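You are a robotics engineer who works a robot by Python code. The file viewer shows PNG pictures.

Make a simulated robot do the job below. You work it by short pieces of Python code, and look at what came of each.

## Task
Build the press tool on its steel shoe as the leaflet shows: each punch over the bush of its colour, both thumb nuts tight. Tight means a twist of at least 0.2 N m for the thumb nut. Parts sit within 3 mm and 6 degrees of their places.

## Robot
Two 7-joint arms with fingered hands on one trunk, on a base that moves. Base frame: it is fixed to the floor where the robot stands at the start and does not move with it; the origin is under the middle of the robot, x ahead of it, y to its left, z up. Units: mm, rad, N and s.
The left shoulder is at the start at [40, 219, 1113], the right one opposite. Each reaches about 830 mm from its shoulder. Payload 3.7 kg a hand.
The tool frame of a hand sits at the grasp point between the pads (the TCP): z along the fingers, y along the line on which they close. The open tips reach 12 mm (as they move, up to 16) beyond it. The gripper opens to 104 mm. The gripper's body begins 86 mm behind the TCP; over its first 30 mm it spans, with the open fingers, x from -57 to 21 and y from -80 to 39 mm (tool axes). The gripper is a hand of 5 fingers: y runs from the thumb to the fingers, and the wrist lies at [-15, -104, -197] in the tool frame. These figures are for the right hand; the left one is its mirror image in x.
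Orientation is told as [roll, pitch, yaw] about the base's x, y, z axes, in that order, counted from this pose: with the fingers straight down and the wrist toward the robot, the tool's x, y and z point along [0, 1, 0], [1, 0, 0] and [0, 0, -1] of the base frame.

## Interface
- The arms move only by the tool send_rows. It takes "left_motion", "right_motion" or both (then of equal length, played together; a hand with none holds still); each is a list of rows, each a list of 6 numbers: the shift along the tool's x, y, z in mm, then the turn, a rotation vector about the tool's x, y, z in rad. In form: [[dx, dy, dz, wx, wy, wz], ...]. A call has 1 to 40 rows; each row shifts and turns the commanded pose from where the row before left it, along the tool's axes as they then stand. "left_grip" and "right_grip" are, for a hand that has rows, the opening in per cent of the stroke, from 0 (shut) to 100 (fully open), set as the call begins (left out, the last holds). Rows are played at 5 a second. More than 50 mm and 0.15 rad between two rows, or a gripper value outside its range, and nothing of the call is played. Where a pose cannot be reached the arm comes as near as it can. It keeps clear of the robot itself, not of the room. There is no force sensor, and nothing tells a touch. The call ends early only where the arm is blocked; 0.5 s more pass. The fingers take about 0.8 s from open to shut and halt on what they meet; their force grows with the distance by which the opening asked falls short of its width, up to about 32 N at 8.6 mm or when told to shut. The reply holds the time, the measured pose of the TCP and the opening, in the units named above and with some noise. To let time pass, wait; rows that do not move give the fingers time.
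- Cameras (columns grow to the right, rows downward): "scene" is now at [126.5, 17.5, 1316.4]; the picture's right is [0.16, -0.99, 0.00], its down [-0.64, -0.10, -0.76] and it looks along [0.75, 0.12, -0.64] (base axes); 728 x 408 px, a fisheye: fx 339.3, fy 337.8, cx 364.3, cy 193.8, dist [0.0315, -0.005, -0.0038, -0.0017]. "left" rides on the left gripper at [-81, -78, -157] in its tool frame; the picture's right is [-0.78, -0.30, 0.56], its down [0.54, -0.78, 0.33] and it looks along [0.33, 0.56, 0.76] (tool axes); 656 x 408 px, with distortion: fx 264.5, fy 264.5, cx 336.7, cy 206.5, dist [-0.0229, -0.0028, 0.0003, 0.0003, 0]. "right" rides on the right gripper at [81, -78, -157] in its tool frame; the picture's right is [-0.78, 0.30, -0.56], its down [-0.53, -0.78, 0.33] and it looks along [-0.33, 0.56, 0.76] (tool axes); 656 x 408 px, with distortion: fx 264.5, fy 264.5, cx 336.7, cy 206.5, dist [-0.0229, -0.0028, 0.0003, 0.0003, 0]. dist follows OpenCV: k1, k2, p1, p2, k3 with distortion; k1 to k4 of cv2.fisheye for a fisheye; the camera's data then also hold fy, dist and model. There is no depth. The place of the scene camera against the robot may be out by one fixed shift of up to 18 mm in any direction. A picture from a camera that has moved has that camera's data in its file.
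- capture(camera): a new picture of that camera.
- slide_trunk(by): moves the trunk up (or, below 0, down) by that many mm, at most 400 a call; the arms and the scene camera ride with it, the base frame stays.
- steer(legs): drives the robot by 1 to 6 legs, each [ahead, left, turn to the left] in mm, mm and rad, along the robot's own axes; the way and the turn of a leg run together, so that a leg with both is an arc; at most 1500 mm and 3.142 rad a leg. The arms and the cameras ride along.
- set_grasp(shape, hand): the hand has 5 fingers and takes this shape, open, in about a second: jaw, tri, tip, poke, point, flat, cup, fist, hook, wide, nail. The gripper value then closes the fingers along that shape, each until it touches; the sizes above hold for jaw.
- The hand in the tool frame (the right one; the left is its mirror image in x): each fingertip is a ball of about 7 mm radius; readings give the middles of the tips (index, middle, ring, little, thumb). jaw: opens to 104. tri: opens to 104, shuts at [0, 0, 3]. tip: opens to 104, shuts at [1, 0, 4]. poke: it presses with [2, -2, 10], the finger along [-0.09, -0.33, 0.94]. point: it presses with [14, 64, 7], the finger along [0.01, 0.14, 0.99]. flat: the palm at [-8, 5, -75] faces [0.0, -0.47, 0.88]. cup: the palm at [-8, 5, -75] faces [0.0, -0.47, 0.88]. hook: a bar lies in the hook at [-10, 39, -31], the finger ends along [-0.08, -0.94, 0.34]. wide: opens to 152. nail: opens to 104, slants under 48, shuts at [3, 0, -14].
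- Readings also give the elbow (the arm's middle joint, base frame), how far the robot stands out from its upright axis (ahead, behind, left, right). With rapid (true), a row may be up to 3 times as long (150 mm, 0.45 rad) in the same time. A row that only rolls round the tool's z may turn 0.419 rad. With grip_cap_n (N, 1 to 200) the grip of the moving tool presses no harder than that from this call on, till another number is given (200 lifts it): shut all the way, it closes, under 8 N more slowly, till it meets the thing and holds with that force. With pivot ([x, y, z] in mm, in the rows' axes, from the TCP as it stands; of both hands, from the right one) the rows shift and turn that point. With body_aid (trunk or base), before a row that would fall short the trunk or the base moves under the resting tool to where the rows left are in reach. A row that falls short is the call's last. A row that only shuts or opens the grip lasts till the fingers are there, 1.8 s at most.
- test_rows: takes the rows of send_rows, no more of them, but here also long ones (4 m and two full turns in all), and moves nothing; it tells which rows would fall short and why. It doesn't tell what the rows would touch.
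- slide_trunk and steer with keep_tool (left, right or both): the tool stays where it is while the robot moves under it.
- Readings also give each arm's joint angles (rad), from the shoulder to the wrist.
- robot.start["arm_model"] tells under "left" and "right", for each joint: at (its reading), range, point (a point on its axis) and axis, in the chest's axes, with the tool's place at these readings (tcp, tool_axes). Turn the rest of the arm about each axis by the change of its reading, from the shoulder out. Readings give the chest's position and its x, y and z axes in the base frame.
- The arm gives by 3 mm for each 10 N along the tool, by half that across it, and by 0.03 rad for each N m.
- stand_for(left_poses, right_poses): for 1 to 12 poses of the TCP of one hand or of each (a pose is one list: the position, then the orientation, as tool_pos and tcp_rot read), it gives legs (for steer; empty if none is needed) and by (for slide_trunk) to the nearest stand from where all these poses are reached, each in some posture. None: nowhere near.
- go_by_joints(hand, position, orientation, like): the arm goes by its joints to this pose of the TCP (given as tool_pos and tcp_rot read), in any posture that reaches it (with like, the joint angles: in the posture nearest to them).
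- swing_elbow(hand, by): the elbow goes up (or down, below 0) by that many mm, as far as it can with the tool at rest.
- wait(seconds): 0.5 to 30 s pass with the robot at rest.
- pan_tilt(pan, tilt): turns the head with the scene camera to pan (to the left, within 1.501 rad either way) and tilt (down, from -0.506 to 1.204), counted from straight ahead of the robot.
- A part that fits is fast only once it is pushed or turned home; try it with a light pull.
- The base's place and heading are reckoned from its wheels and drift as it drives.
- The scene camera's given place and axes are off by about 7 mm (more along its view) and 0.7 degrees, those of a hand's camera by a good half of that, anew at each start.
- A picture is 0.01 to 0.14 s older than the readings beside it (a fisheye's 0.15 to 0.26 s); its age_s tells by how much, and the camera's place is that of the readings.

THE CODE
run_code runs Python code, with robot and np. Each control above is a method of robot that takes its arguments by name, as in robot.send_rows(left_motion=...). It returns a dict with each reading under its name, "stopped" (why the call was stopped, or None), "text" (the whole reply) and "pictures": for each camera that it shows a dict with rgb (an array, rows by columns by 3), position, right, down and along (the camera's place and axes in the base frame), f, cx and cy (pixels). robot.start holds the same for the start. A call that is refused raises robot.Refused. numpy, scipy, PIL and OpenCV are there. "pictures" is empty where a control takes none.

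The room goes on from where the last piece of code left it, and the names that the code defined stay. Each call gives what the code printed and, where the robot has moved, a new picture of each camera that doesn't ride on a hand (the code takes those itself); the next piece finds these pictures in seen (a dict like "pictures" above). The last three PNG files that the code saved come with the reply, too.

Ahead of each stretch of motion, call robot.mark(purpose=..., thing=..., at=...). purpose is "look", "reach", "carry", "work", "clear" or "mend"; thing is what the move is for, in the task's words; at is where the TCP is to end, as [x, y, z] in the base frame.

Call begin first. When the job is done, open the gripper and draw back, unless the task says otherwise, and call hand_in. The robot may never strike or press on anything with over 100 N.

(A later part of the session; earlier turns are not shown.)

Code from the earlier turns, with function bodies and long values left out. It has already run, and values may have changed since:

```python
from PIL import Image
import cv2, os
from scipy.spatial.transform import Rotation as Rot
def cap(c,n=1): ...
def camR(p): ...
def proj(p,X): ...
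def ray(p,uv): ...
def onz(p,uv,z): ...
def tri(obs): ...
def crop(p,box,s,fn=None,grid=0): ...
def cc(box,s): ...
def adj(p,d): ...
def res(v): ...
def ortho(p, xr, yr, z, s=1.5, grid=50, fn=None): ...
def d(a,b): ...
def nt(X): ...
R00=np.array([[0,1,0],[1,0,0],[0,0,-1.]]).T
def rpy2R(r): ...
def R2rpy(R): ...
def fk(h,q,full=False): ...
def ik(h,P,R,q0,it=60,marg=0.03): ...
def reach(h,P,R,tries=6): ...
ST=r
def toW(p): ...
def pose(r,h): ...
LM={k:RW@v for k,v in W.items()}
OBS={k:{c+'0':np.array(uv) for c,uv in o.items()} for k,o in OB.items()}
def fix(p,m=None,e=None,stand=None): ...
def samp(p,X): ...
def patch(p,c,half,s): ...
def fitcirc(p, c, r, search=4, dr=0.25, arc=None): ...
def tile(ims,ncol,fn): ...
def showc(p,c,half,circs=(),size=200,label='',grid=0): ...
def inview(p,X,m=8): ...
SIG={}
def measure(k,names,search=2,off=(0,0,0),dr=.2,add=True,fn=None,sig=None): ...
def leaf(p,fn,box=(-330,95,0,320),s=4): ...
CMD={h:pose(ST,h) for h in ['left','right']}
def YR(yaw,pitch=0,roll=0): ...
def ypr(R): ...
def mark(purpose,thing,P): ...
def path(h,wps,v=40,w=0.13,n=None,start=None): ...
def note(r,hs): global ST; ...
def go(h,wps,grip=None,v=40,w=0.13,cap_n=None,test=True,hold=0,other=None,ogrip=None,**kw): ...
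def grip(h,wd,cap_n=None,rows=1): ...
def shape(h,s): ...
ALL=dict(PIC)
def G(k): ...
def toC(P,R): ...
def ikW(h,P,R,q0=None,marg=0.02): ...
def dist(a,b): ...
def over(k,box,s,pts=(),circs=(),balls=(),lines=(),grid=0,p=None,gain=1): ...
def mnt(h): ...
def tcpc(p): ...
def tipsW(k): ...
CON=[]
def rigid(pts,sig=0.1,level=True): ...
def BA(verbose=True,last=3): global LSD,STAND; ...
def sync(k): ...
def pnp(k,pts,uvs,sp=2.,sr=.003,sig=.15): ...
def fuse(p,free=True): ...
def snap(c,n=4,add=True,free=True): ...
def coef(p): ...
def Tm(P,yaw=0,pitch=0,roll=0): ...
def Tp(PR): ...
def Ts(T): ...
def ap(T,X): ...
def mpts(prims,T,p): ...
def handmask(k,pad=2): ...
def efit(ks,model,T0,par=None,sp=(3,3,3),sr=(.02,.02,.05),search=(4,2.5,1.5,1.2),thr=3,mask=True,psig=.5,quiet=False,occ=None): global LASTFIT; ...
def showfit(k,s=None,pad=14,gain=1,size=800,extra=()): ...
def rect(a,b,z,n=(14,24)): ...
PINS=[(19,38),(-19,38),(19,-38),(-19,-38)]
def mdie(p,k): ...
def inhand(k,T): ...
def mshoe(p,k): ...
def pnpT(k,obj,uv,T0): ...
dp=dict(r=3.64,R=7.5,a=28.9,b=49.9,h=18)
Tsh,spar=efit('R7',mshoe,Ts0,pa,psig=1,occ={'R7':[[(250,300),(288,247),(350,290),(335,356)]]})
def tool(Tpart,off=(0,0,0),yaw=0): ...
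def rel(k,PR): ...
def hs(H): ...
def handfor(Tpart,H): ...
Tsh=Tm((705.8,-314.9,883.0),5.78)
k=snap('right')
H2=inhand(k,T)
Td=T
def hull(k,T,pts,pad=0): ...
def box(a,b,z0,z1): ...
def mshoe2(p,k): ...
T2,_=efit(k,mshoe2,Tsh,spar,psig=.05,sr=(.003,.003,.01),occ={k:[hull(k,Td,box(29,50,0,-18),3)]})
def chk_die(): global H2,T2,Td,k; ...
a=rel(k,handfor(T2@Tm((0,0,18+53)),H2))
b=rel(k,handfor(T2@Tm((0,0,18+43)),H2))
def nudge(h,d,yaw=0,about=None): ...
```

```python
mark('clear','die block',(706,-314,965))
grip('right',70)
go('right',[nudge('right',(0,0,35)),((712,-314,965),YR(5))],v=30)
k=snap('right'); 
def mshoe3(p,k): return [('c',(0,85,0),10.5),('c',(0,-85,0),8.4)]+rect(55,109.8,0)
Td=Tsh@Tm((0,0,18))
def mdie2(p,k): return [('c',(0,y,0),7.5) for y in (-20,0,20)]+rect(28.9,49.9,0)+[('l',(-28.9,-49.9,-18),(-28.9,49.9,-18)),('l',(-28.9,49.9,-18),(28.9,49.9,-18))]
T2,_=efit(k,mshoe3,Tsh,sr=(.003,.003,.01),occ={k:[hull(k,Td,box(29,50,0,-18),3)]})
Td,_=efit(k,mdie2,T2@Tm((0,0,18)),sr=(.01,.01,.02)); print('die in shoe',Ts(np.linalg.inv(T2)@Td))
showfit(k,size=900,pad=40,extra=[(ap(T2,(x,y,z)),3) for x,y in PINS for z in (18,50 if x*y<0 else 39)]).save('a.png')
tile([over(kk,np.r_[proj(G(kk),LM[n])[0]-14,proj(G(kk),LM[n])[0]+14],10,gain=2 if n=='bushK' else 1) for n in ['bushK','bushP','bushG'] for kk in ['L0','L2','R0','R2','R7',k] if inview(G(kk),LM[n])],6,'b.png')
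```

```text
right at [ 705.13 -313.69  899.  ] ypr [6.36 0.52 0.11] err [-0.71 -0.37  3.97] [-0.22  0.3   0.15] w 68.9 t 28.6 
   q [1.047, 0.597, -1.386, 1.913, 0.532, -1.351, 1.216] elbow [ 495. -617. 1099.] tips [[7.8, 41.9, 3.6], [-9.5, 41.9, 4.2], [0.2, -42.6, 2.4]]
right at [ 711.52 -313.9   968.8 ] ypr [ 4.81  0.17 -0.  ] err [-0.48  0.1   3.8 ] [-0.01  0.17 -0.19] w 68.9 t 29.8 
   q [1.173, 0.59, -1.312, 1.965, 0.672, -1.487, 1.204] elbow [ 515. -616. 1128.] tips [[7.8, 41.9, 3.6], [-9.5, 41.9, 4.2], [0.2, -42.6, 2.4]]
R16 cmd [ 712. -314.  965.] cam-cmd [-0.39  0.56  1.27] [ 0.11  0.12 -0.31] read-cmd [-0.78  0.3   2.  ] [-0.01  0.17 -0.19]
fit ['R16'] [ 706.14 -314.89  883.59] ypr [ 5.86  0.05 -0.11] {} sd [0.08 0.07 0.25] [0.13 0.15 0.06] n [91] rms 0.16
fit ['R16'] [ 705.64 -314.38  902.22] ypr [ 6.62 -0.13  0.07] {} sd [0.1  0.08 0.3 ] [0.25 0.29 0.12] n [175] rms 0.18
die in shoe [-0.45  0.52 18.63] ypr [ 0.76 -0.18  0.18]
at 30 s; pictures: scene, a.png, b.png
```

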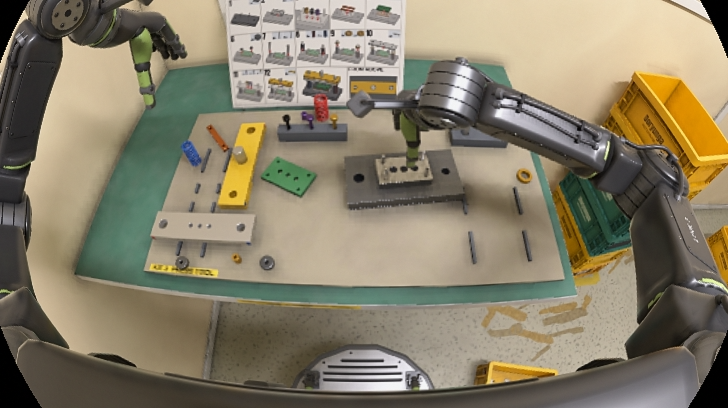

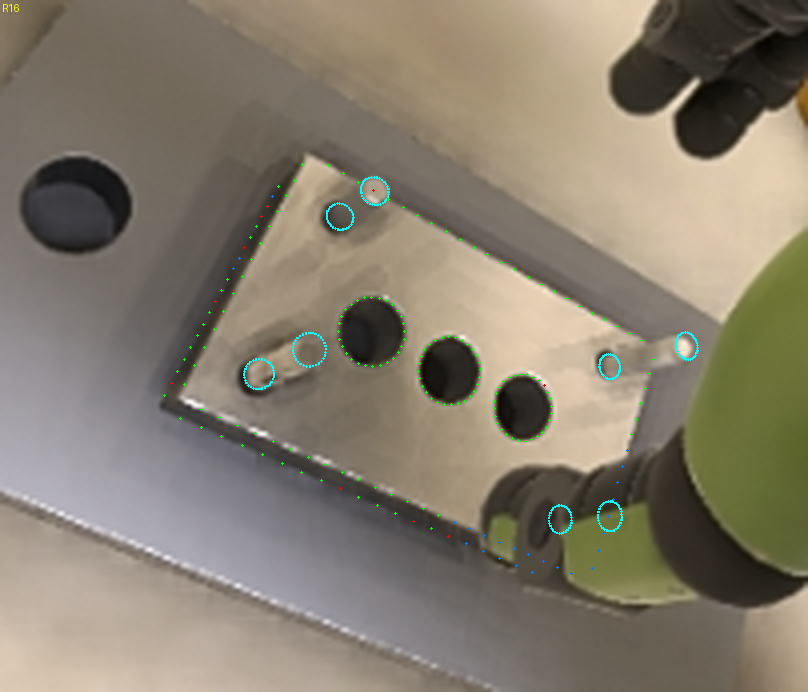

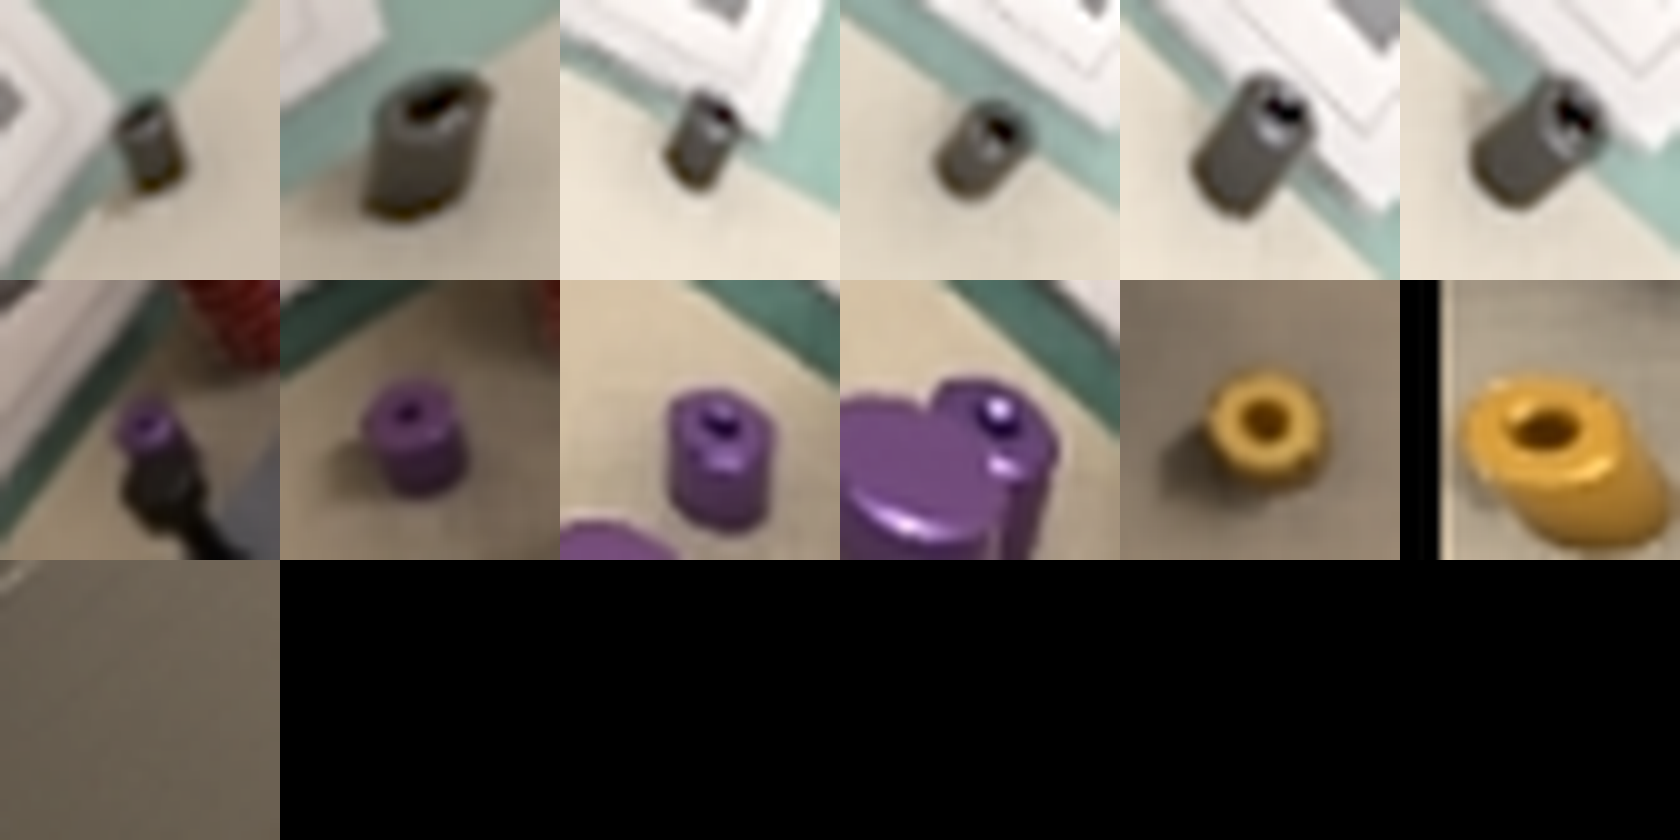

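```python
SHP={'shoeL':(0,85,0),'shoeR':(0,-85,0),'sh1':(55,109.8,0),'sh2':(-55,109.8,0),'sh3':(-55,-109.8,0),'sh4':(55,-109.8,0)}
CON[:]=[c for c in CON if c[1]!='shoeL']; rigid(SHP)
for n,v in SHP.items():
    if n not in LM: LM[n]=ap(Tsh,v)
def pseudo(k,T,pts,sig=.25):
    p=G(k)
    for n,v in pts.items():
        X=ap(T,v)
        if n not in LM: LM[n]=X
        if inview(p,X,-30): OBS.setdefault(n,{})[k]=proj(p,X)[0]; SIG[(n,k)]=sig
for kk,occ in [('R0',[]),('R2',[]),('R7',[[(250,300),(288,247),(350,290),(335,356)]]),('R16',None),('S2',[]),('L0',[])]:
    if occ is None: occ=[hull(kk,Td,box(29,50,0,-18),3)]
    T,_=efit(kk,mshoe3,Tsh,occ={kk:occ},sr=(.005,.005,.01)); pseudo(kk,T,SHP,.3)
BA()
def getT(pts):
    A=np.array(list(pts.values()),float); B=np.array([LM[n] for n in pts]); a,b=A-A.mean(0),B-B.mean(0)
    yw=np.degrees(np.arctan2((a[:,0]*b[:,1]-a[:,1]*b[:,0]).sum(),(a[:,:2]*b[:,:2]).sum())); T=Tm((0,0,0),yw); T[:3,3]=B.mean(0)-ap(T,A.mean(0)); return T
Tsh=getT(SHP); print(Ts(Tsh))
def mbush(p,k): return [('c',(0,0,0),p['r']),('c',(0,0,0),p['ri']),('y',(0,0),p['r'],-p['h']+2,-2,8),('c',(0,0,-p['h']),p['r'],'near')]
ims=[];BT={}
for n,ks,uv in [('bushK',['L2','R2','R7','R16'],None),('bushP',['L2','R2'],None),('bushG',['L0','R0','S2'],None)]:
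    X=LM[n].copy()
    if n=='bushK': X[2]+=8
    T,pa=efit(ks,mbush,Tm(X),dict(r=7,ri=2.7,h=18),psig=1.5,sr=(1e-4,1e-4,1e-4),search=(3,2,1.5,1.2,1)); BT[n]=T; ims+=[showfit(kk,size=280,pad=6) for kk in ks]
tile(ims,5,'a.png')
```

```text
fit ['R0'] [ 705.74 -315.31  884.05] ypr [ 5.77 -0.2   0.02] {} sd [0.62 0.19 0.69] [0.19 0.18 0.18] n [132] rms 0.18
fit ['R2'] [ 706.59 -315.5   882.72] ypr [ 5.81 -0.05 -0.12] {} sd [0.09 0.11 0.37] [0.24 0.26 0.07] n [132] rms 0.16
fit ['R7'] [ 705.16 -314.25  882.91] ypr [5.75 0.05 0.07] {} sd [0.13 0.13 0.18] [0.14 0.11 0.1 ] n [125] rms 0.13
fit ['R16'] [ 706.14 -314.87  883.58] ypr [ 5.85  0.07 -0.17] {} sd [0.08 0.08 0.25] [0.16 0.21 0.07] n [91] rms 0.15
fit ['S2'] [ 705.83 -315.27  883.68] ypr [ 5.97 -0.17 -0.01] {} sd [0.69 0.21 0.89] [0.24 0.22 0.2 ] n [130] rms 0.26
fit ['L0'] [ 705.2  -314.98  885.22] ypr [ 5.54  0.25 -0.39] {} sd [0.53 0.74 0.94] [0.17 0.23 0.13] n [90] rms 0.16
left [-0.33  2.65  2.26 -4.96 -2.27  2.53] +- [1.59 1.59 1.58 2.51 2.45 2.41]
right [ 1.76  2.01 -1.27 -9.11  3.5  -1.19] +- [1.52 1.51 1.52 2.05 2.14 2.26]
chi2 94.0 dof 323
R5 4 rms 0.18 perr [ 0.27  0.11 -0.41  0.79 -0.22 -0.19] []
R7 6 rms 0.05 perr [ 0.5  -0.4   0.34 -1.38 -1.52  0.36] []
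R16 6 rms 0.07 perr [ 0.05 -0.16 -0.13  0.51 -0.19 -1.16] []
[ 705.1  -314.92  883.31] ypr [5.73 0.   0.  ]
fit ['L2', 'R2', 'R7', 'R16'] [ 899.15 -310.54  876.62] ypr [-0.  0.  0.] {'r': 6.48, 'ri': 5.92, 'h': 16.95} sd [0.17 0.07 0.19] [0.01 0.01 0.01] n [80, 83, 86, 84] rms 0.27
fit ['L2', 'R2'] [ 884.4  -103.1   875.62] ypr [-0.  0.  0.] {'r': 6.74, 'ri': 1.85, 'h': 16.58} sd [0.16 0.08 0.25] [0.01 0.01 0.01] n [86, 88] rms 0.17
fit ['L0', 'R0', 'S2'] [533.56 -15.65 876.89] ypr [-0.  0.  0.] {'r': 6.76, 'ri': 2.6, 'h': 16.38} sd [0.1  0.08 0.23] [0.01 0.01 0.01] n [86, 79, 86] rms 0.25
at 30 s; pictures: a.png
```

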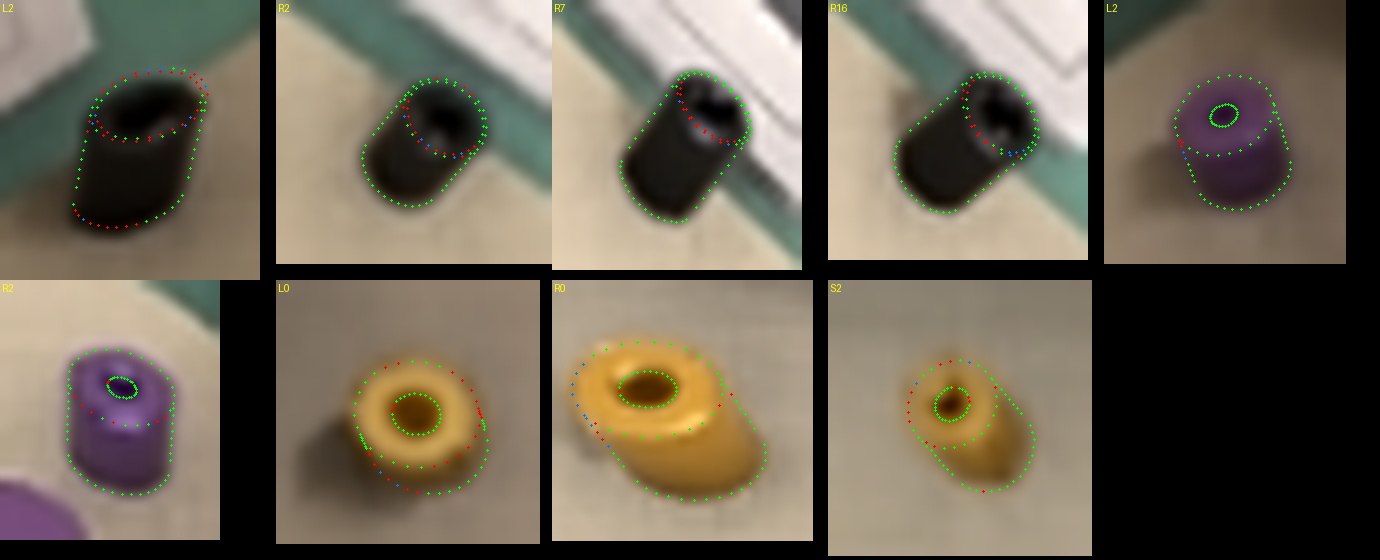

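```python
mark('reach','black bush',(899,-310.5,874))
shape('right','tip')
go('right',[((899,-310.5,874),YR(10))],test=2)
go('right',[((860,-312,940),YR(8)),((897,-310.5,903),YR(10))],grip=28)
print(ST['right_fingertips'])
k=snap('right'); kS=snap('scene',add=False)
T,pa=efit(k,mbush,BT['bushK'],dict(r=6.7,ri=3.4,h=17),psig=.3,sr=(1e-4,1e-4,1e-4),search=(3,2,1.5,1.2,1)); im=showfit(k,size=400,gain=1.6)
tile([over(k,(270,160,420,330),5,balls=[(t,7) for t in tipsW(k)[[0,1,4]]]),im,crop(ALL[kS],(340,40,460,140),6)],3,'a.png')
```

```text
right at [ 711.3  -313.38  968.8 ] ypr [4.81 0.17 0.11] err [-0.7   0.62  3.8 ] [ 0.1   0.18 -0.19] w 93.0 t 30.7 
   q [1.171, 0.59, -1.312, 1.965, 0.67, -1.487, 1.206] elbow [ 515. -616. 1128.] tips [[-0.1, 57.9, 1.6], [-9.8, -4.1, -46.4], [-0.6, -59.3, 1.7]]
[[-0.1, 57.9, 1.6], [-9.8, -4.1, -46.4], [-25.1, -7.2, -55.4], [-36.3, -8.6, -62.5], [-0.6, -59.3, 1.7]]
every row is in reach
right fingertips at the last pose, as now bent (base frame): [[999.0, 78.0, 875.0], [951.0, 38.0, 924.0], [957.0, 23.0, 932.0], [962.0, 13.0, 939.0], [899.0, 16.0, 875.0]]
right at [ 896.71 -312.03  906.  ] ypr [ 9.97  0.23 -0.06] err [-0.29 -1.53  3.  ] [-0.1   0.22 -0.03] w 25.8 t 33.1 
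   q [1.215, 0.246, -1.29, 0.96, 0.824, -0.97, 0.62] elbow [ 553. -512. 1125.] tips [[-0.1, 20.6, 3.5], [-9.1, -3.7, -46.9], [-1.0, -21.2, 3.2]]
[[-0.1, 20.6, 3.5], [-9.1, -3.7, -46.9], [-25.1, -7.2, -55.4], [-35.8, -7.9, -60.7], [-1.0, -21.2, 3.2]]
R17 cmd [ 897.  -310.5  903. ] cam-cmd [-1.59 -1.17  0.84] [-0.09  0.16 -0.08] read-cmd [-0.59 -1.33  1.2 ] [-0.1   0.22 -0.03]
picture S18
fit ['R17'] [ 899.38 -310.55  876.27] ypr [-0. -0.  0.] {'r': 6.63, 'ri': 3.34, 'h': 16.99} sd [1.11 0.74 2.18] [0.01 0.01 0.01] n [86] rms 0.20
at 33 s; pictures: scene
```

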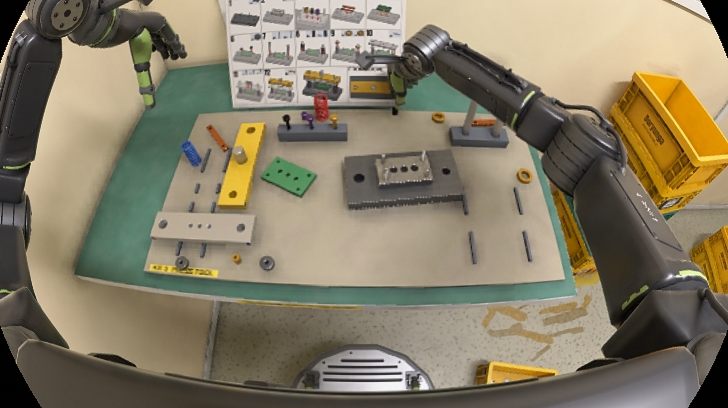

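View /workdir/runs/start0/a.png

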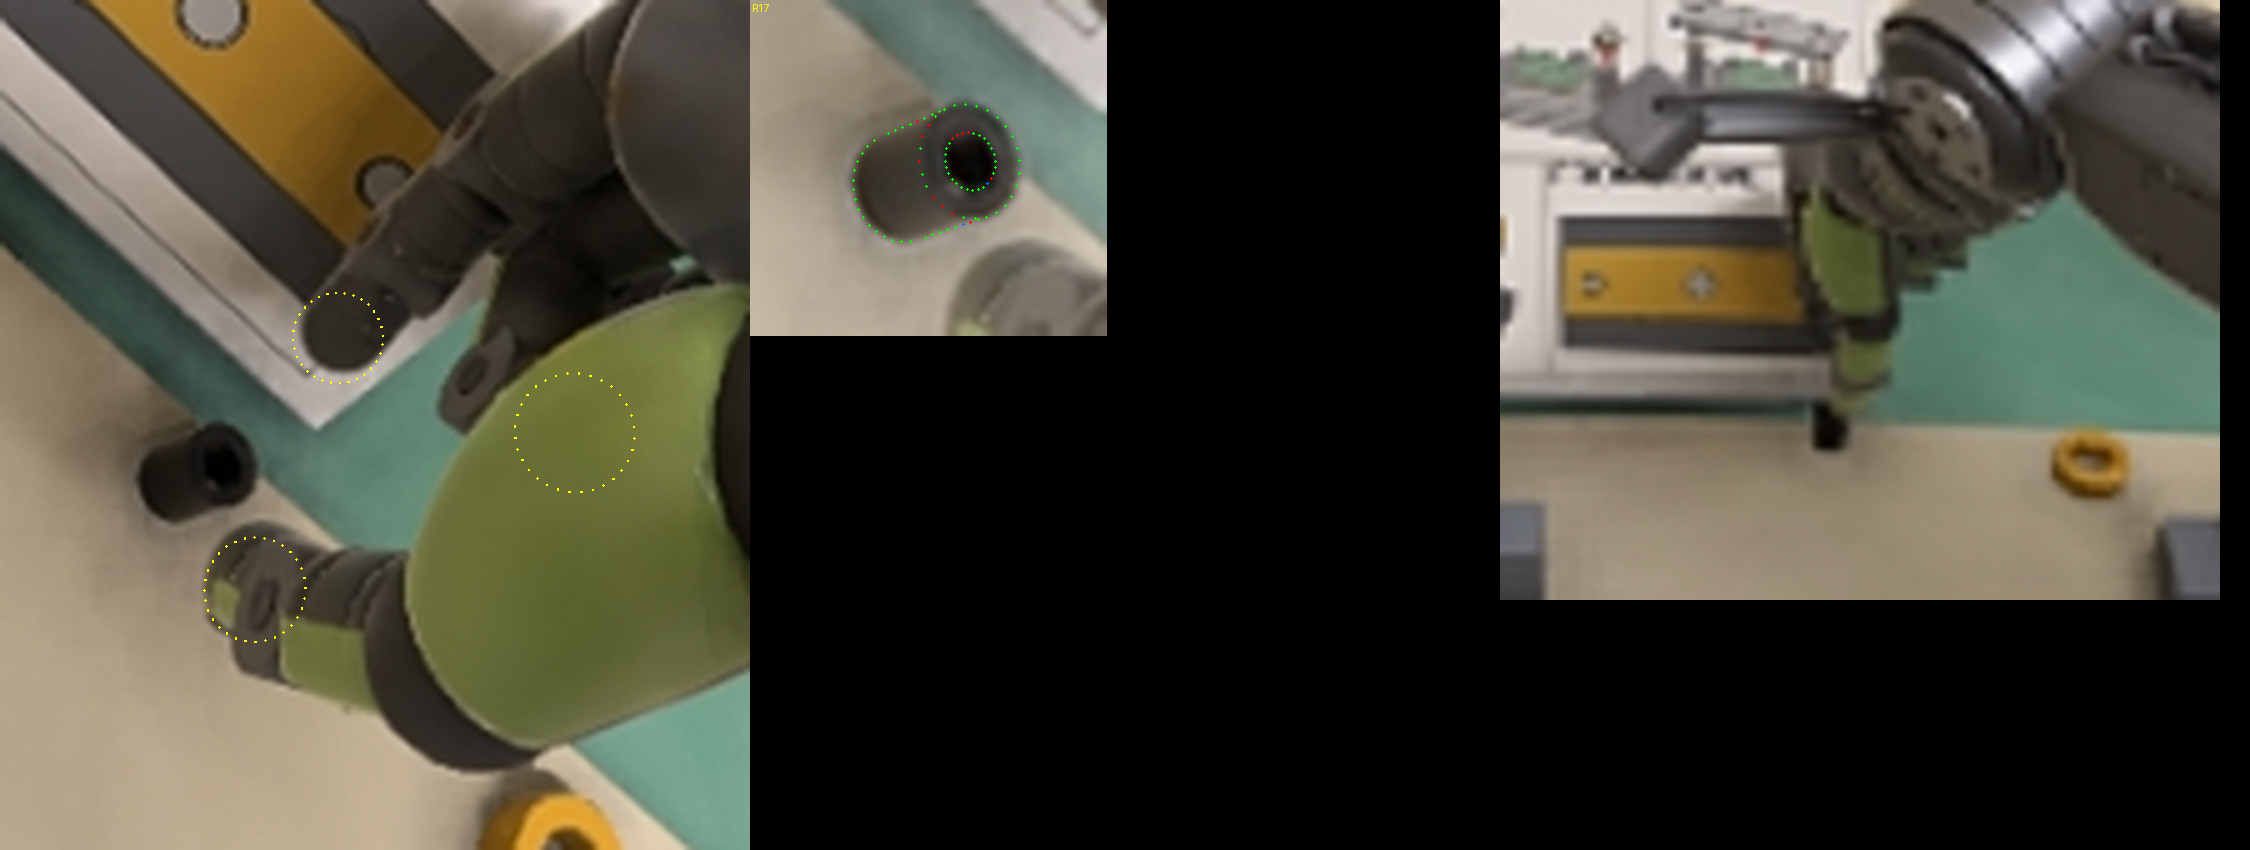

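```python
PC={'right':np.array([1.2,-0.8,0]),'left':np.array([0.,0,0])}   # pinch centre, (ahead,left,up) of the hand
def pinchpose(h,X,yaw,dz=0,pitch=0):
    R=YR(yaw,pitch); return np.array(X,float)+[0,0,dz]-(R@R00.T)@PC[h],R
def tile(ims,ncol,fn):
    w=max(i.width for i in ims);h=max(i.height for i in ims); nr=(len(ims)+ncol-1)//ncol
    if nr==1:
        o=Image.new('RGB',(sum(i.width for i in ims),h)); x=0
        for i in ims: o.paste(i,(x,0)); x+=i.width
    else:
        o=Image.new('RGB',(w*ncol,h*nr))
        for k,i in enumerate(ims): o.paste(i,(w*(k%ncol),h*(k//ncol)))
    f=min(1,1700/max(o.size))
    if f<1: o=o.resize((int(o.width*f),int(o.height*f)),Image.LANCZOS)
    o.save(fn)
g=rel(k,pinchpose('right',(899.3,-310.55,876.4),10,-1.1))
go('right',[((g[0][0],g[0][1],888),None),g],v=12)
k=snap('right'); bp=dict(r=6.65,ri=3.3,h=17)
T,pa=efit(k,mbush,T,bp,psig=.05,sp=(3,3,.5),sr=(1e-4,1e-4,1e-4),search=(3,2,1.5,1.2,1)); Hb=inhand(k,T); print('in hand',hs(Hb))
tile([over(k,(295,200,385,310),7,gain=1.5),showfit(k,size=400,gain=1.6)],2,'a.png')
```

```text
right at [ 897.53 -308.92  876.9 ] ypr [ 9.86  0.23 -0.17] err [-1.07  0.34  2.17] [-0.26  0.3  -0.17] w 25.5 t 34.1 
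   q [1.176, 0.206, -1.293, 0.874, 0.803, -0.902, 0.602] elbow [ 548. -499. 1115.] tips [[-0.1, 20.6, 3.5], [-9.1, -3.7, -46.9], [0.2, -21.9, 2.9]]
R19 cmd [ 898.61 -309.25  874.73] cam-cmd [-0.36  0.35  1.19] [-0.17  0.24 -0.13] read-cmd [-1.37  0.54  0.37] [-0.26  0.3  -0.17]
fit ['R19'] [ 899.04 -311.54  876.23] ypr [-0. -0.  0.] {'r': 6.65, 'ri': 3.29, 'h': 17.0} sd [0.28 0.2  0.46] [0.01 0.01 0.01] n [81] rms 0.24
in hand [ 0.48 -2.66  1.09] ypr [-9.94 -0.04  0.07]
at 34 s; pictures: scene, a.png
```

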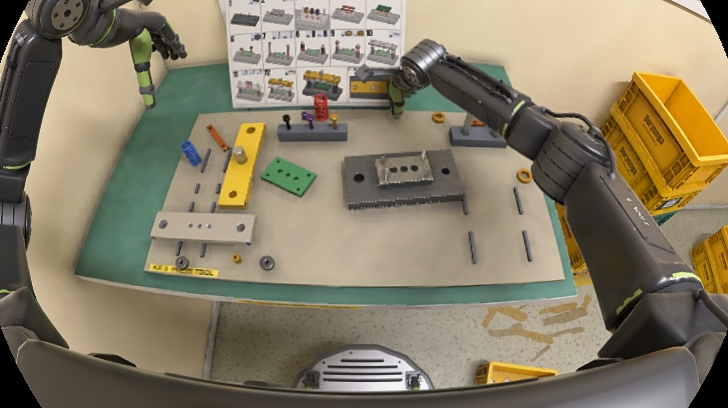

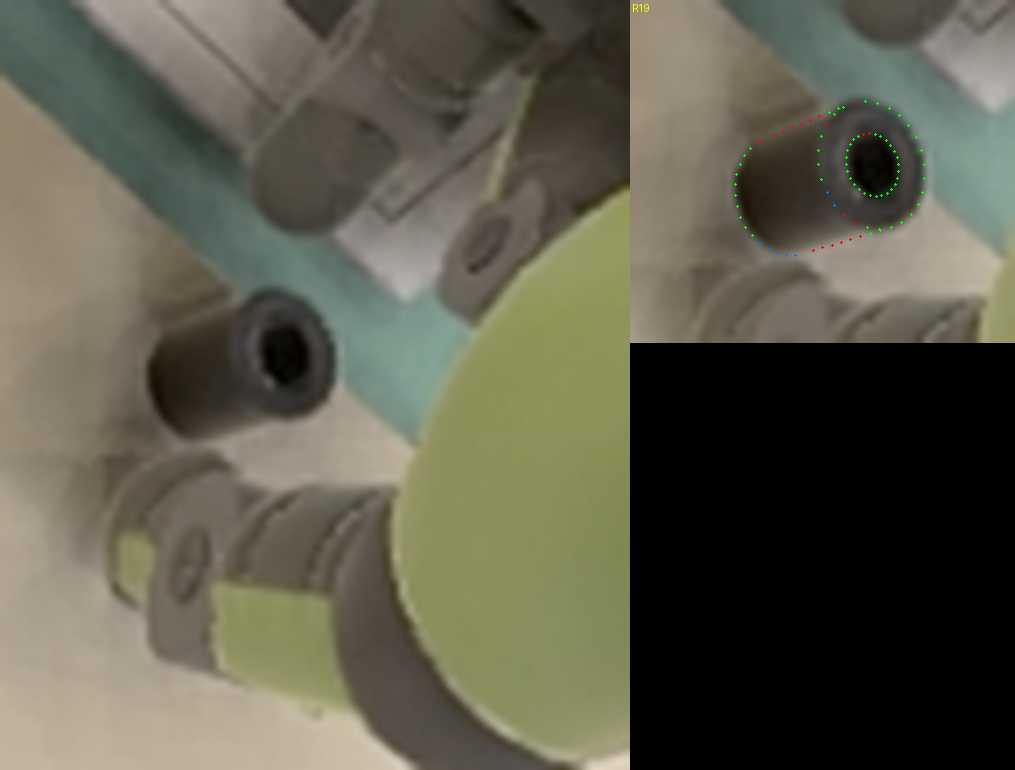

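```python
def mbush(p,k): return [('c',(0,0,-p['c']),p['r'],'far'),('c',(0,0,0),p['ri']),('y',(0,0),p['r'],-p['h']+2,-2,12),('c',(0,0,-p['h']+p['c']),p['r'],'near')]
for kk in ['R17',k]: T,bp=efit(kk,mbush,T,dict(r=7,ri=3.3,h=18,c=.8),psig=.2,sp=(3,3,.3),sr=(1e-4,1e-4,1e-4),search=(2,1.5,1.2,1))
Hb=inhand(k,T); print('in hand',hs(Hb))
def rd(h): return pose(ST,h)[0]
def shift(h,d,yaw=0,about=None,**kw):
    a=rd(h); go(h,[nudge(h,d,yaw,about)],test=False,**kw); print('   wanted',np.array(d),'read',rd(h)-a); return rd(h)-a
d=pinchpose('right',T[:3,3],10,-1.1)[0]-ALL[k]['fused'][0]; d[2]=0
shift('right',d)
grip('right',0,cap_n=10)
k=snap('right'); T,_=efit(k,mbush,T,bp,psig=.01,sp=(3,3,.3),sr=(.05,.05,1e-4),search=(2,1.5,1.2,1)); Hb=inhand(k,T); print('in hand',hs(Hb))
tile([over(k,(295,200,385,310),7,gain=1.5),showfit(k,size=400,gain=1.6)],2,'a.png')
```

```text
fit ['R17'] [ 899.56 -310.71  876.19] ypr [-0. -0.  0.] {'r': 6.67, 'ri': 3.35, 'h': 17.96, 'c': 0.67} sd [0.17 0.12 0.3 ] [0.01 0.01 0.01] n [83] rms 0.22
fit ['R19'] [ 899.22 -311.71  876.15] ypr [-0. -0.  0.] {'r': 6.7, 'ri': 3.27, 'h': 17.93, 'c': 0.6} sd [0.19 0.14 0.3 ] [0.01 0.01 0.01] n [78] rms 0.26
in hand [ 0.63 -2.86  1.01] ypr [-9.94 -0.04  0.07]
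right at [ 896.91 -312.87  877.6 ] ypr [ 9.86  0.17 -0.29] err [-1.49 -1.49  2.87] [-0.36  0.23 -0.17] w 25.5 t 34.6 
   q [1.176, 0.216, -1.293, 0.888, 0.803, -0.906, 0.604] elbow [ 552. -504. 1116.] tips [[-0.1, 20.6, 3.5], [-9.1, -3.7, -46.9], [0.2, -21.9, 2.9]]
   wanted [-0.21 -2.13  0.  ] read [-0.63 -3.95  0.7 ]
right at [ 898.43 -312.3   876.4 ] ypr [ 9.86  0.17 -0.29] err [ 0.03 -0.92  1.67] [-0.36  0.23 -0.17] w 7.0 t 36.1 
   q [1.175, 0.215, -1.293, 0.883, 0.803, -0.904, 0.6] elbow [ 551. -504. 1114.] tips [[1.1, 12.5, 3.7], [-8.8, -3.7, -52.5], [-0.7, -11.5, 2.7]]
R20 cmd [ 898.4  -311.38  874.73] cam-cmd [-1.34 -0.26  1.65] [-0.18  0.27 -0.14] read-cmd [-0.27 -0.72 -0.13] [-0.36  0.23 -0.17]
fit ['R20'] [ 900.09 -312.59  876.18] ypr [-0.08 -1.9   4.91] {'r': 6.7, 'ri': 3.27, 'h': 17.93, 'c': 0.6} sd [0.52 0.23 0.3 ] [1.59 2.5  0.01] n [16] rms 0.19
in hand [ 1.91 -1.28  1.07] ypr [-10.03  -1.93   5.01]
at 36 s; pictures: scene, a.png
```

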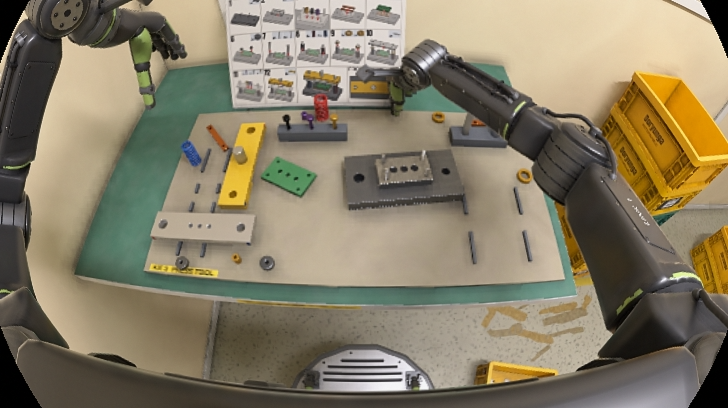

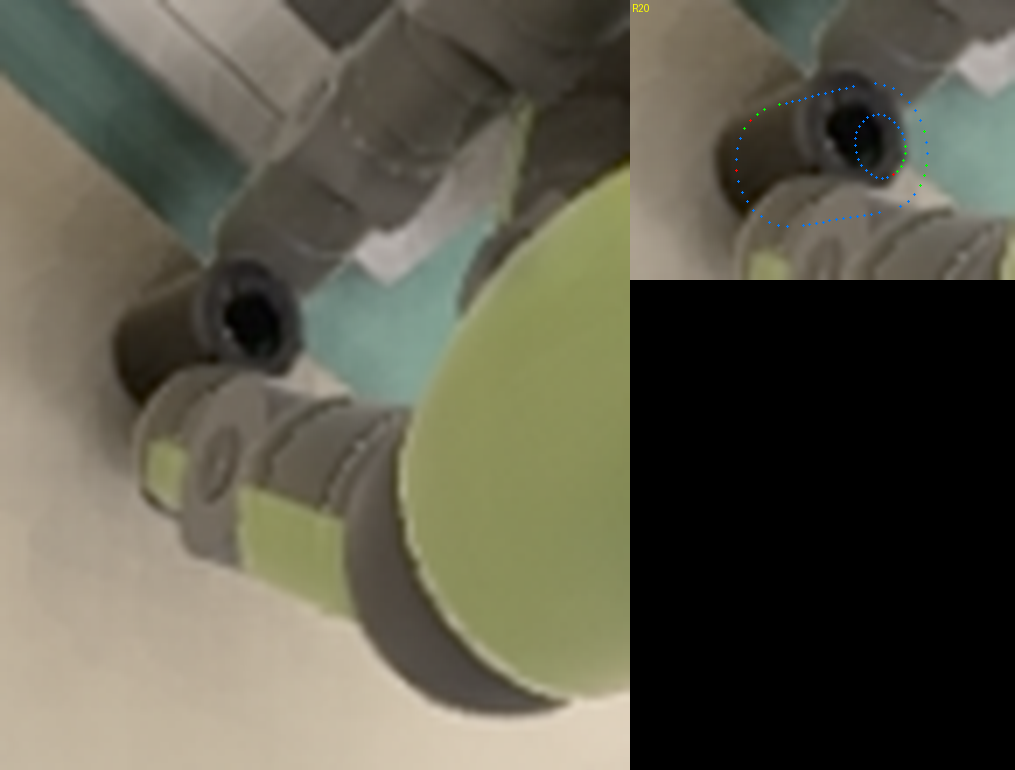

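```python
MODE={'fingers':False}
def handmask(k,pad=1):
    p=ALL[k]; m=np.zeros(p['rgb'].shape[:2],np.uint8)
    if p['name']=='scene': return m
    poly=np.array([(392,178),(398,150),(420,143),(445,148),(590,245),(656,240),(656,408),(490,408),(455,345),(430,295),(380,322),(360,322),(345,300),(348,270),(365,242),(392,222),(400,210)],float)
    if p['name']=='left': poly[:,0]=673.4-poly[:,0]
    cv2.fillPoly(m,[poly.astype(np.int32)],1); q=G(k); P_,R_=tcpc(p); T=proj(q,tipsW(k)+R_@R00.T@(PC[p['name']]*[1.3,0,0]))
    f=(lambda u,v:(int(u),int(v))) if p['name']=='right' else (lambda u,v:(int(673.4-u),int(v)))
    if MODE['fingers']:
        for i in [0,1]:
            if p['tips'][i][2]>-30: cv2.line(m,tuple(T[i].astype(int).tolist()),f(400,170+15*i),1,18)
    cv2.line(m,tuple(T[4].round().astype(int).tolist()),f(360,T[4][1]+6),1,22)
    return cv2.dilate(m,np.ones((2*pad+1,2*pad+1),np.uint8))
bp=dict(r=6.75,ri=3.3,h=18,c=.7)
def fitb(k,T0,bp,model=mbush,sz=.5,sr=.08,S=(3,2,1.5,1.2,1),sp=3):
    T,_=efit(k,model,T0,bp,psig=.01,sp=(sp,sp,sz),sr=(sr,sr,1e-4),search=S); H=inhand(k,T); print('in hand',hs(H)); return T,H
T,Hb=fitb(k,Tm((899.8,-309.2,876.2),10),bp); im0=showfit(k,size=400,gain=1.6)
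DieT=Tsh@Tm((-.3,.3,18),.6)
mark('carry','black bush',ap(DieT,(0,0,12)))
g=ap(DieT,(0,0,18+9))
go('right',[nudge('right',(0,0,18)),((850,-312,950),None),((730,-315,955),YR(6.3)),(g+[-1,-1,0],None)],v=35)
k=snap('right'); T,Hb=fitb(k,Tp(ALL[k]['fused'])@Hb,bp); im1=showfit(k,size=400,gain=1.6)
def fitdie(k,occ=()):
    MODE['fingers']=True; T,_=efit(k,mdie2,DieT,sr=(.003,.003,.005),sp=(2,2,1),occ={k:list(occ)}); MODE['fingers']=False; return T
Td=fitdie(k,[hull(k,T,box(8,8,0,-18),1)]); print('bush in die',Ts(np.linalg.inv(Td)@T),'bottom',ap(np.linalg.inv(Td)@T,(0,0,-18)))
tile([im0,im1,showfit(k,size=900)],3,'a.png')
```

```text
fit ['R20'] [ 899.29 -309.43  876.25] ypr [ 9.97  2.93 -1.22] {'r': 6.75, 'ri': 3.3, 'h': 18.0, 'c': 0.7} sd [0.31 0.22 0.47] [0.84 0.86 0.01] n [63] rms 0.24
in hand [1.67 1.97 1.15] ypr [ 0.03  2.88 -1.12]
right at [ 704.46 -316.97  931.8 ] ypr [ 6.36  0.06 -0.17] err [ 0.69 -1.32  3.49] [-0.18  0.04  0.06] w 4.6 t 38.4 
   q [1.093, 0.606, -1.342, 1.963, 0.59, -1.422, 1.201] elbow [ 501. -623. 1109.] tips [[1.4, 12.3, 5.0], [-8.0, -3.5, -57.8], [0.6, -11.2, 4.4]]
R21 cmd [ 703.77 -315.65  928.31] cam-cmd [-0.96  0.07  2.23] [-0.14  0.09  0.01] read-cmd [ 0.39 -1.12  1.69] [-0.18  0.04  0.06]
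fit ['R21'] [ 705.11 -312.46  930.62] ypr [ 6.36  1.08 -0.83] {'r': 6.75, 'ri': 3.3, 'h': 18.0, 'c': 0.7} sd [0.33 0.24 0.48] [0.73 1.03 0.01] n [61] rms 0.15
in hand [1.84 3.33 1.25] ypr [ 0.04  1.03 -0.75]
fit ['R21'] [ 704.27 -314.7   901.45] ypr [ 6.44 -0.03  0.07] {} sd [0.13 0.08 0.31] [0.15 0.15 0.1 ] n [133] rms 0.17
bush in die [ 1.11  2.17 29.17] ypr [-0.08  1.11 -0.9 ] bottom [ 0.76  1.88 11.17]
at 38 s; pictures: scene, a.png
```

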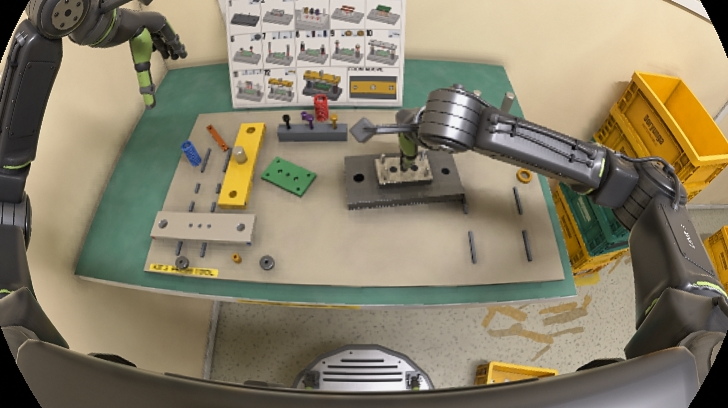

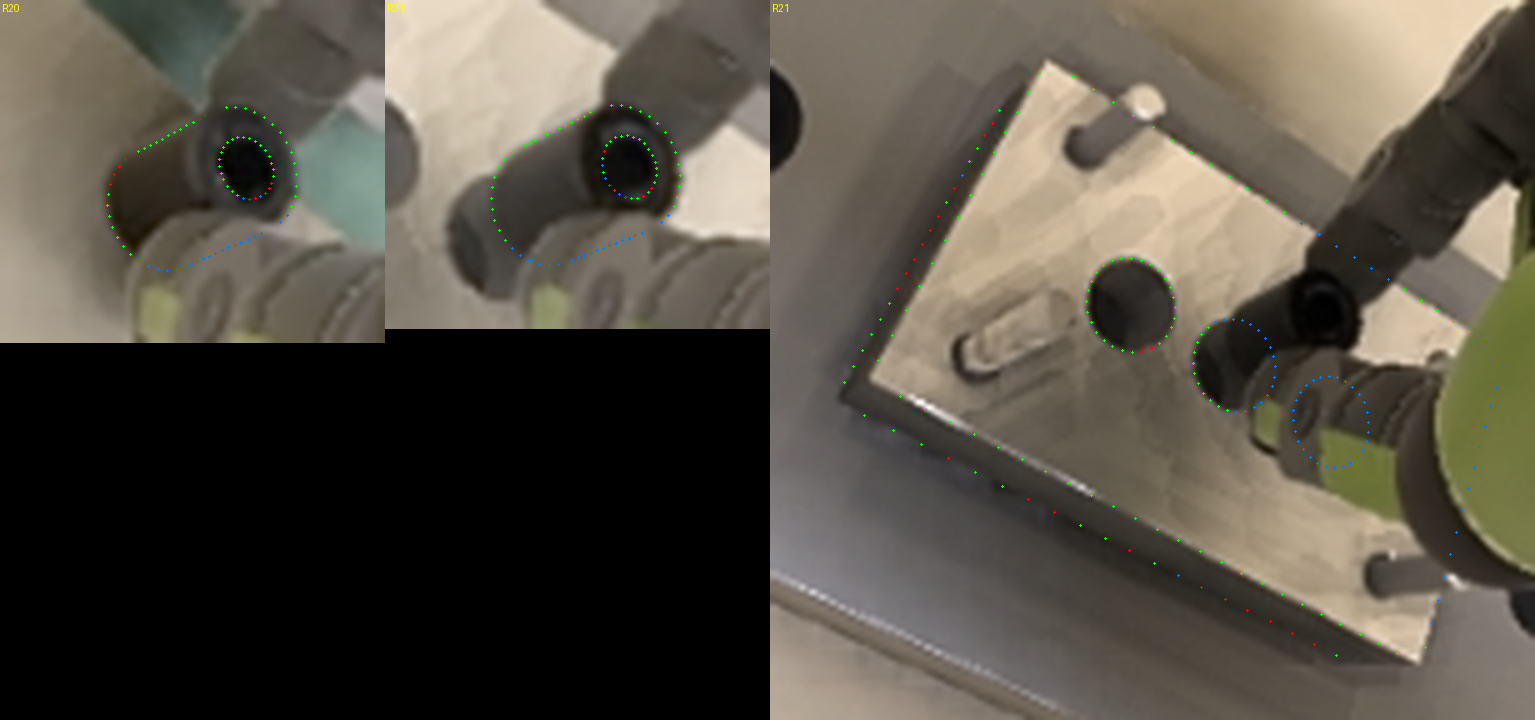

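```python
def chk_b(h,hole,bp,show=True,gain=1.6):
    global k,T,Hb,Td,E
    k=snap(h); T,Hb=fitb(k,Tp(ALL[k]['fused'])@Hb,bp); im1=showfit(k,size=500,gain=gain)
    Td=fitdie(k,[hull(k,T,box(8,8,0,-18),1)]); E=ap(T,(0,0,-18))-ap(Td,(0,hole,0)); print('bottom - hole',E,'tilt',Ts(np.linalg.inv(Td)@T))
    tile([im1,showfit(k,size=800)],2,'a.png')
E=ap(T,(0,0,-18))-ap(Td,(0,0,0))
shift('right',(-E[0],-E[1],2-E[2]),v=5)
chk_b('right',0,bp)
```

```text
right at [ 704.02 -319.39  923.5 ] ypr [ 6.36  0.06 -0.17] err [ 0.79 -1.79  4.37] [-0.18  0.04  0.06] w 5.0 t 39.2 
   q [1.075, 0.614, -1.347, 1.958, 0.572, -1.403, 1.199] elbow [ 501. -622. 1106.] tips [[1.4, 12.3, 5.0], [-6.8, -3.5, -56.9], [0.2, -12.7, 3.5]]
   wanted [-0.54 -1.94 -9.18] read [-0.44 -2.41 -8.3 ]
R22 cmd [ 703.23 -317.59  919.13] cam-cmd [-0.34 -3.01  3.06] [-0.18  0.02 -0.09] read-cmd [ 0.49 -1.59  2.57] [-0.18  0.04  0.06]
fit ['R22'] [ 704.21 -315.51  921.93] ypr [ 6.34 -0.31 -0.83] {'r': 6.75, 'ri': 3.3, 'h': 18.0, 'c': 0.7} sd [0.32 0.25 0.48] [0.93 1.2  0.01] n [61] rms 0.19
in hand [1.28 3.2  1.27] ypr [ 0.04 -0.34 -0.74]
fit ['R22'] [ 704.05 -314.35  901.64] ypr [ 6.4  -0.05  0.06] {} sd [0.14 0.07 0.31] [0.15 0.15 0.1 ] n [123] rms 0.17
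bottom - hole [ 0.29 -1.4   2.29] tilt [ 0.05 -1.14 20.29] ypr [-0.07 -0.26 -0.89]
at 39 s; pictures: scene, a.png
```

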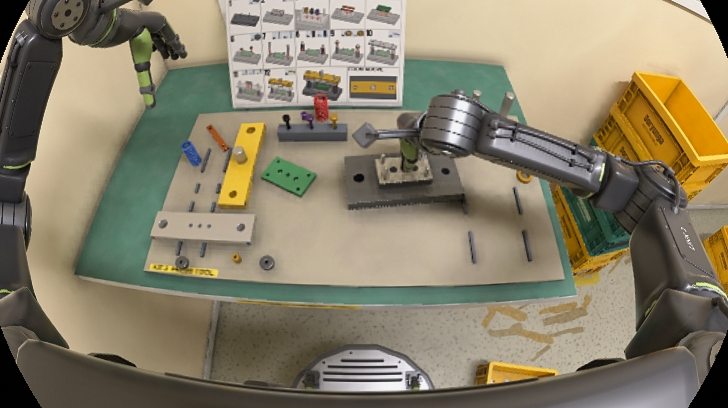

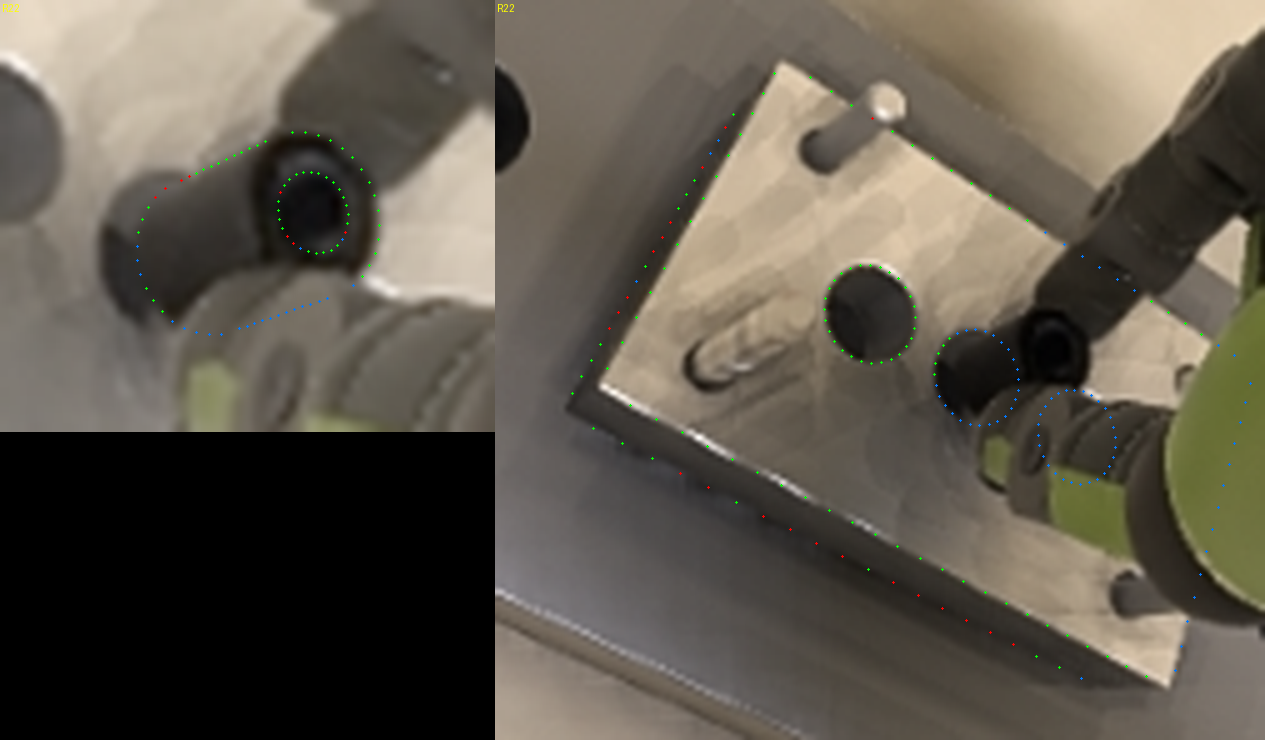

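```python
shift('right',(-.25,1.0,-.8))
chk_b('right',0,bp)
```

```text
right at [ 702.89 -318.18  922.  ] ypr [ 6.36  0.06 -0.17] err [-0.09 -1.58  3.67] [-0.18  0.04  0.06] w 5.0 t 39.7 
   q [1.073, 0.613, -1.349, 1.96, 0.569, -1.403, 1.203] elbow [ 497. -623. 1106.] tips [[1.4, 12.3, 5.0], [-6.8, -3.5, -56.9], [0.2, -12.7, 3.5]]
   wanted [-0.25  1.   -0.8 ] read [-1.13  1.21 -1.5 ]
R23 cmd [ 702.98 -316.59  918.33] cam-cmd [-0.86 -2.37  2.19] [-0.23  0.11 -0.01] read-cmd [-0.39 -1.38  1.87] [-0.18  0.04  0.06]
fit ['R23'] [ 703.55 -314.38  920.92] ypr [6.48 1.85 8.49] {'r': 6.75, 'ri': 3.3, 'h': 18.0, 'c': 0.7} sd [0.32 0.24 0.48] [0.79 0.98 0.01] n [68] rms 0.23
in hand [1.25 3.1  1.49] ypr [0.17 1.8  8.59]
fit ['R23'] [ 704.42 -313.98  901.44] ypr [ 6.4  -0.04  0.06] {} sd [0.15 0.08 0.33] [0.15 0.15 0.1 ] n [117] rms 0.18
bottom - hole [-1.74  2.18  1.68] tilt [-0.9  -0.27 19.47] ypr [0.08 1.89 8.42]
at 40 s; pictures: scene, a.png
```

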